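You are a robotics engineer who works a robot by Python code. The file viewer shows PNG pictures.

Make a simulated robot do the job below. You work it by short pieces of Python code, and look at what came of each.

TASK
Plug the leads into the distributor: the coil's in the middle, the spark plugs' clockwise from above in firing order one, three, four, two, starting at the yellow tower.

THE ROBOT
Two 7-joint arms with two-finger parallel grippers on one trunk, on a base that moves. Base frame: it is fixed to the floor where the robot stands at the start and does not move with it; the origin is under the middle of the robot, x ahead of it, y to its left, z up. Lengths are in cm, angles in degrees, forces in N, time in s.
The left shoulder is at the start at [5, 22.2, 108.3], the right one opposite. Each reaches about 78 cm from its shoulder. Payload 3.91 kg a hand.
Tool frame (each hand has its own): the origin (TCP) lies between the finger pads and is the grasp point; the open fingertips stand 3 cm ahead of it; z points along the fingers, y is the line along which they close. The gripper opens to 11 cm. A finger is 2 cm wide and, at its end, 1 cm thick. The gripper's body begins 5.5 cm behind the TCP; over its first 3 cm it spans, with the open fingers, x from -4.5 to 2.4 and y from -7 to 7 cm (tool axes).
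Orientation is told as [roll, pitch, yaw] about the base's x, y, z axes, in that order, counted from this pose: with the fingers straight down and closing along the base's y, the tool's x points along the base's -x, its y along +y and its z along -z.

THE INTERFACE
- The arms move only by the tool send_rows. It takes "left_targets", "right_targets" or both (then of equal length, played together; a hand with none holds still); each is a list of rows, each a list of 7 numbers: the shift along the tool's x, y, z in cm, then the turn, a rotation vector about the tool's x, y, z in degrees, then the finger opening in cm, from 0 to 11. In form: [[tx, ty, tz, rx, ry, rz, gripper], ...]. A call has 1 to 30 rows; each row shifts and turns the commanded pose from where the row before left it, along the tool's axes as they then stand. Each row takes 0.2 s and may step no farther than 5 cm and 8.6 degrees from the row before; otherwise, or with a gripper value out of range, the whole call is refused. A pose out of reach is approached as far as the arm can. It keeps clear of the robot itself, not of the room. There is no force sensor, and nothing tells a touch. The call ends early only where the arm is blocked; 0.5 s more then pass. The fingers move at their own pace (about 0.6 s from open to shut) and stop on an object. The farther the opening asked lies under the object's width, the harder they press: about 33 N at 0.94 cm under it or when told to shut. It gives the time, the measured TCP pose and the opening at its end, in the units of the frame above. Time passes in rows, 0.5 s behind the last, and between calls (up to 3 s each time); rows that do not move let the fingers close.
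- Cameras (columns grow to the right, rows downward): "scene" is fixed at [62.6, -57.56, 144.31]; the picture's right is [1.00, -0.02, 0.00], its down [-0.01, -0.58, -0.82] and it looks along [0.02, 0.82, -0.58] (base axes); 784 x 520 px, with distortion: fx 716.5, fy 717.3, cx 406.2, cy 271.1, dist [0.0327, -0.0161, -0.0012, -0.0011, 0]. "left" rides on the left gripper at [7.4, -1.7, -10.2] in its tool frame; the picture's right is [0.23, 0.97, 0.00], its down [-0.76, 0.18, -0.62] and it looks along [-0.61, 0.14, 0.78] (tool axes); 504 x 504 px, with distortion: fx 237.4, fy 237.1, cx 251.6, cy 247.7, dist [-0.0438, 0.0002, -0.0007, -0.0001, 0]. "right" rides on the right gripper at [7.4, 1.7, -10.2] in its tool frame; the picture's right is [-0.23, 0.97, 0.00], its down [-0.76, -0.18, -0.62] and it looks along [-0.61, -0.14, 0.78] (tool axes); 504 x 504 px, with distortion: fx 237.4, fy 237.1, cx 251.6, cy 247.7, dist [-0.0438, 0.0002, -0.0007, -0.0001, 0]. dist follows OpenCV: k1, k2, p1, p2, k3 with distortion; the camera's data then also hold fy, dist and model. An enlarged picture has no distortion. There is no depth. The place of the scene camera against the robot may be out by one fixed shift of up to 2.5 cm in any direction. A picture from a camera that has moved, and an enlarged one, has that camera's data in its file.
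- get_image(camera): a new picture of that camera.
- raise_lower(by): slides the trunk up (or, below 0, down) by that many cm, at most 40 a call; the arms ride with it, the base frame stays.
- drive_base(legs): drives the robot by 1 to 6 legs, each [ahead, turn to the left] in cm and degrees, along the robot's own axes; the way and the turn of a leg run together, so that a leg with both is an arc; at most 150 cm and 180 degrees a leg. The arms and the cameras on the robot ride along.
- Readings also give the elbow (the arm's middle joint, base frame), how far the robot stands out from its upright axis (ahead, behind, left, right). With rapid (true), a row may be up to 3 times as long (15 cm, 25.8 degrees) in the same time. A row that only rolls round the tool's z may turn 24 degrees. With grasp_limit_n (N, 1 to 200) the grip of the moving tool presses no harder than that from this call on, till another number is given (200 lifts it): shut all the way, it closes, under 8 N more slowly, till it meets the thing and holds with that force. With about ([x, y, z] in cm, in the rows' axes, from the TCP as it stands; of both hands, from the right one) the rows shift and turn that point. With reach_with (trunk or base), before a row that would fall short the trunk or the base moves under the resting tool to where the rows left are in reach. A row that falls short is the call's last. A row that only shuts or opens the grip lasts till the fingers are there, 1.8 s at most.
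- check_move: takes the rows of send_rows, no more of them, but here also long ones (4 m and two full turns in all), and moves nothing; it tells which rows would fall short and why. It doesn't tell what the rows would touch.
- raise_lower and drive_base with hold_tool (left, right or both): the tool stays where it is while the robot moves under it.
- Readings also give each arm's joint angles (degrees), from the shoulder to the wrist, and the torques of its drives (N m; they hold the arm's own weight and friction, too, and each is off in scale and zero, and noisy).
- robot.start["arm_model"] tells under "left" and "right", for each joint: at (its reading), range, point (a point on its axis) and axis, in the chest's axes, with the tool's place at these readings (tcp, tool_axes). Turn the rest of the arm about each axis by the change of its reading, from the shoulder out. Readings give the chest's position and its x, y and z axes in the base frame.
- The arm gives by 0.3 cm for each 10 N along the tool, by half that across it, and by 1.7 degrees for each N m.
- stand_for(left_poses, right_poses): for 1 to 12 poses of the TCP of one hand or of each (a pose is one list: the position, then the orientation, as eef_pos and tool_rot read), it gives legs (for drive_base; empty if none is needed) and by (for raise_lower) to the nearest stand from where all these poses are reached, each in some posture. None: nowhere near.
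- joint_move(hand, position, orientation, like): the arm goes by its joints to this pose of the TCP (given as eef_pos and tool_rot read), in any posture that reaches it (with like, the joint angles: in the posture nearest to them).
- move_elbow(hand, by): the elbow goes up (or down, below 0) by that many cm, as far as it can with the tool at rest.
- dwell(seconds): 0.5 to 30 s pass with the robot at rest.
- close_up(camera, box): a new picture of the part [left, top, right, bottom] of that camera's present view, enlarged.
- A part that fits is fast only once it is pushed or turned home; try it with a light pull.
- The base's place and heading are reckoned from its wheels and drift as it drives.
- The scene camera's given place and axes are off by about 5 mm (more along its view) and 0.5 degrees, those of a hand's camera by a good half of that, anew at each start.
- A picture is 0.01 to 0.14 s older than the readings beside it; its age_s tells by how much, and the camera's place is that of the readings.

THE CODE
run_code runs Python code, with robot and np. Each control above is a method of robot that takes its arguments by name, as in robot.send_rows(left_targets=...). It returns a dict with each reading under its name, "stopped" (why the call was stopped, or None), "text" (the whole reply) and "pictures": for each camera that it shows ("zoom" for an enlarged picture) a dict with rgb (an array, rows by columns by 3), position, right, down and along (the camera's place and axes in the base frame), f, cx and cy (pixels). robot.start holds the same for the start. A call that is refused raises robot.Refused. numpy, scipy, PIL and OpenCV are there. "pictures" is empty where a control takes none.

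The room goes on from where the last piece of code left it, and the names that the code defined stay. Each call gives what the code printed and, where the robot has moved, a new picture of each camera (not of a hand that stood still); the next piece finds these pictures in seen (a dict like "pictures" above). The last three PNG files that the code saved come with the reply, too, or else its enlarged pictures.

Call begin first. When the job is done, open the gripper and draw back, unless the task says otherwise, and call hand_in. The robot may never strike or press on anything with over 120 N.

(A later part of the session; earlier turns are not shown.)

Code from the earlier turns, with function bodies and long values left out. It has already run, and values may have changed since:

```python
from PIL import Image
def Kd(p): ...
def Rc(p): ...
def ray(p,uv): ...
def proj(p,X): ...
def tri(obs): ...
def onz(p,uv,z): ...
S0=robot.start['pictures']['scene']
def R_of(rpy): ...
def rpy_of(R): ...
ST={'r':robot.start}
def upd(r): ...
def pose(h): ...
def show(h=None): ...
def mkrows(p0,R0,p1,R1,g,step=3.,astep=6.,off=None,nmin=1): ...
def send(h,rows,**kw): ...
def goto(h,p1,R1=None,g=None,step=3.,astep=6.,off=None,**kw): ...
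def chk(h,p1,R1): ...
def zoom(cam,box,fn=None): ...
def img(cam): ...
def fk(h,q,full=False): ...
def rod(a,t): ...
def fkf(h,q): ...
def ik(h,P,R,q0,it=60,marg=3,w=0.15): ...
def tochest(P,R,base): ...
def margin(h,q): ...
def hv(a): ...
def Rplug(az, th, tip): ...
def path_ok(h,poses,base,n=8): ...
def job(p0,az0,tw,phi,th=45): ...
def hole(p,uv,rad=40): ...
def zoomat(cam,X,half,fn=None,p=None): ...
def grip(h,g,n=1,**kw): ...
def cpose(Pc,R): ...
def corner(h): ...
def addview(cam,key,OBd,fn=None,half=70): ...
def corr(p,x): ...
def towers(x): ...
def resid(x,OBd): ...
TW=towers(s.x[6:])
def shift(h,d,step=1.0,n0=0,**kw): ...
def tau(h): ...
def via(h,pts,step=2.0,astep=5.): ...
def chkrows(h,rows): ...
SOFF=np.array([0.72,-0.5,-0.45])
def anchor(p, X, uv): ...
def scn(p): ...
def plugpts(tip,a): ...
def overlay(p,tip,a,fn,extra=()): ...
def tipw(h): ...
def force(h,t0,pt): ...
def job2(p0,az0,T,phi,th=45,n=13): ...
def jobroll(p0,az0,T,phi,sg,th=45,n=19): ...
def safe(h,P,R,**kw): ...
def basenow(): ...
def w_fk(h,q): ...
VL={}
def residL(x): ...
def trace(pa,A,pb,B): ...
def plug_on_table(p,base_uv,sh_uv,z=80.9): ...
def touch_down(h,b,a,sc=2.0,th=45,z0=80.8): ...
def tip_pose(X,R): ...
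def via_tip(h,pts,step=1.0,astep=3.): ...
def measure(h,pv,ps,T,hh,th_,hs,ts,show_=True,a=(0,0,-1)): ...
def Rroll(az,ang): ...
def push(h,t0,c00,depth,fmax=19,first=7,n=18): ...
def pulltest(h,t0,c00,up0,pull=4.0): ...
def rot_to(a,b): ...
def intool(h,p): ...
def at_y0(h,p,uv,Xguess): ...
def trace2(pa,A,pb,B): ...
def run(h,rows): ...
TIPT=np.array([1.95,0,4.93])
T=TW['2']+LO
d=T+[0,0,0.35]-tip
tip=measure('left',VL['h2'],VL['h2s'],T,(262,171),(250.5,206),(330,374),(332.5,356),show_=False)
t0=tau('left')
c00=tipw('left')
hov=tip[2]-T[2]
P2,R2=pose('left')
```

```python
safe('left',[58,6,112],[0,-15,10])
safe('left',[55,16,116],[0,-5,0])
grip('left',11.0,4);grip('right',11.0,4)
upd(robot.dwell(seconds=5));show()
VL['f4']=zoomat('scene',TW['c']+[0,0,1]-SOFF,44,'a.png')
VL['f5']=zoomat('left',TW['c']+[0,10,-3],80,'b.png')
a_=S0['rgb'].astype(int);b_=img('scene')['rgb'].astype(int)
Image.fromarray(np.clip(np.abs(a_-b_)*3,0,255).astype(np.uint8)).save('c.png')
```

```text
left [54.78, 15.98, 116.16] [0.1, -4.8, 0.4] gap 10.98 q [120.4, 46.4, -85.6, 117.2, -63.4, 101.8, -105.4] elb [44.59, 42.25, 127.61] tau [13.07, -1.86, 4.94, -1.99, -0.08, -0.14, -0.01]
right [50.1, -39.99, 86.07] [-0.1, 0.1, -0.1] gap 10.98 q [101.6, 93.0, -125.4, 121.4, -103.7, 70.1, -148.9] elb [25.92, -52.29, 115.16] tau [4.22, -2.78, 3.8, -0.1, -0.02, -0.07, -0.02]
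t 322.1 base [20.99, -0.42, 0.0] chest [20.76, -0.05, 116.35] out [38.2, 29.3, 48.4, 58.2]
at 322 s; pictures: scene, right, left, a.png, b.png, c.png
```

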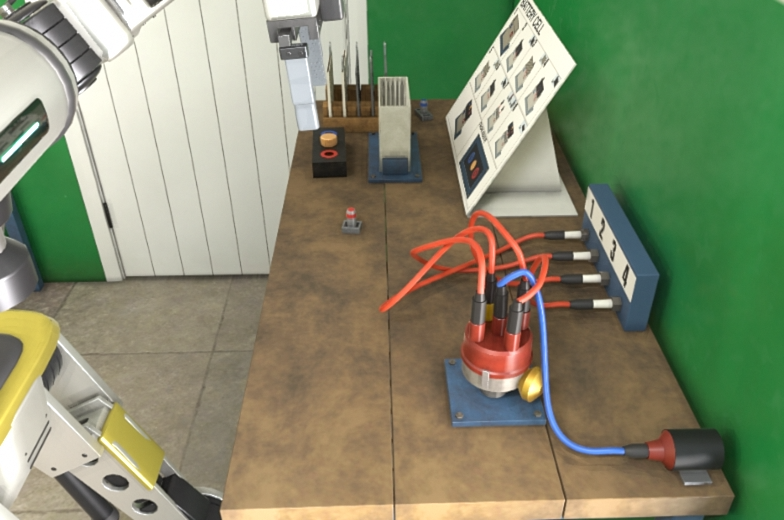

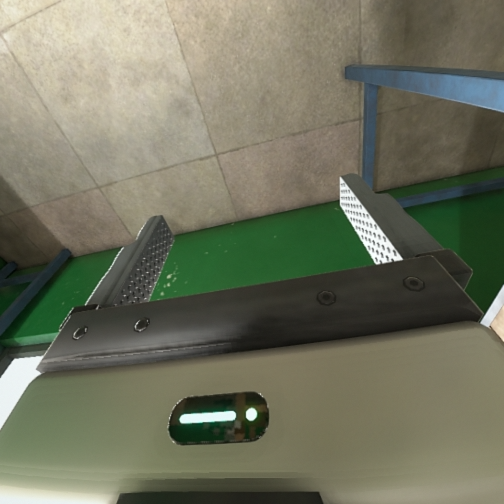

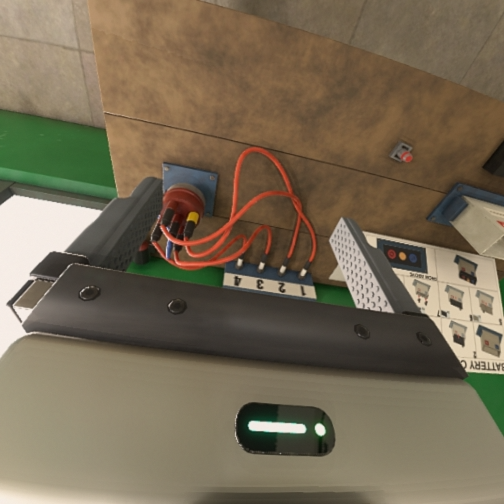

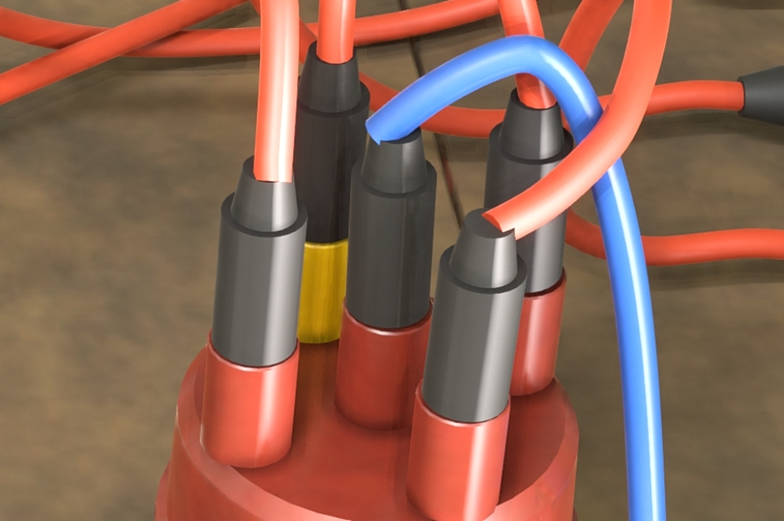

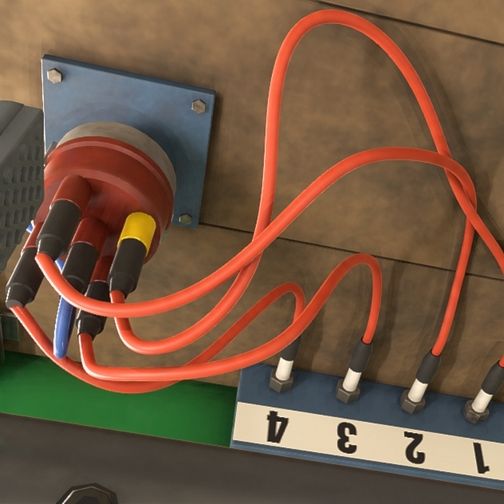

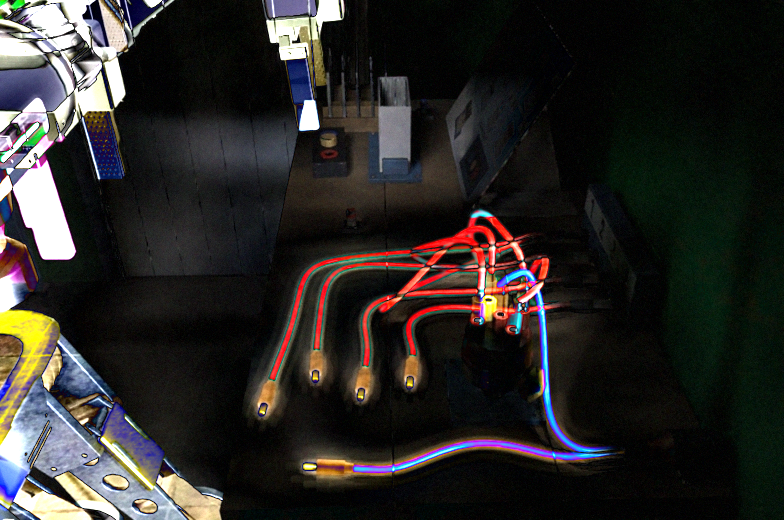

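Request:
hand_in()

```text
Handed in.
```

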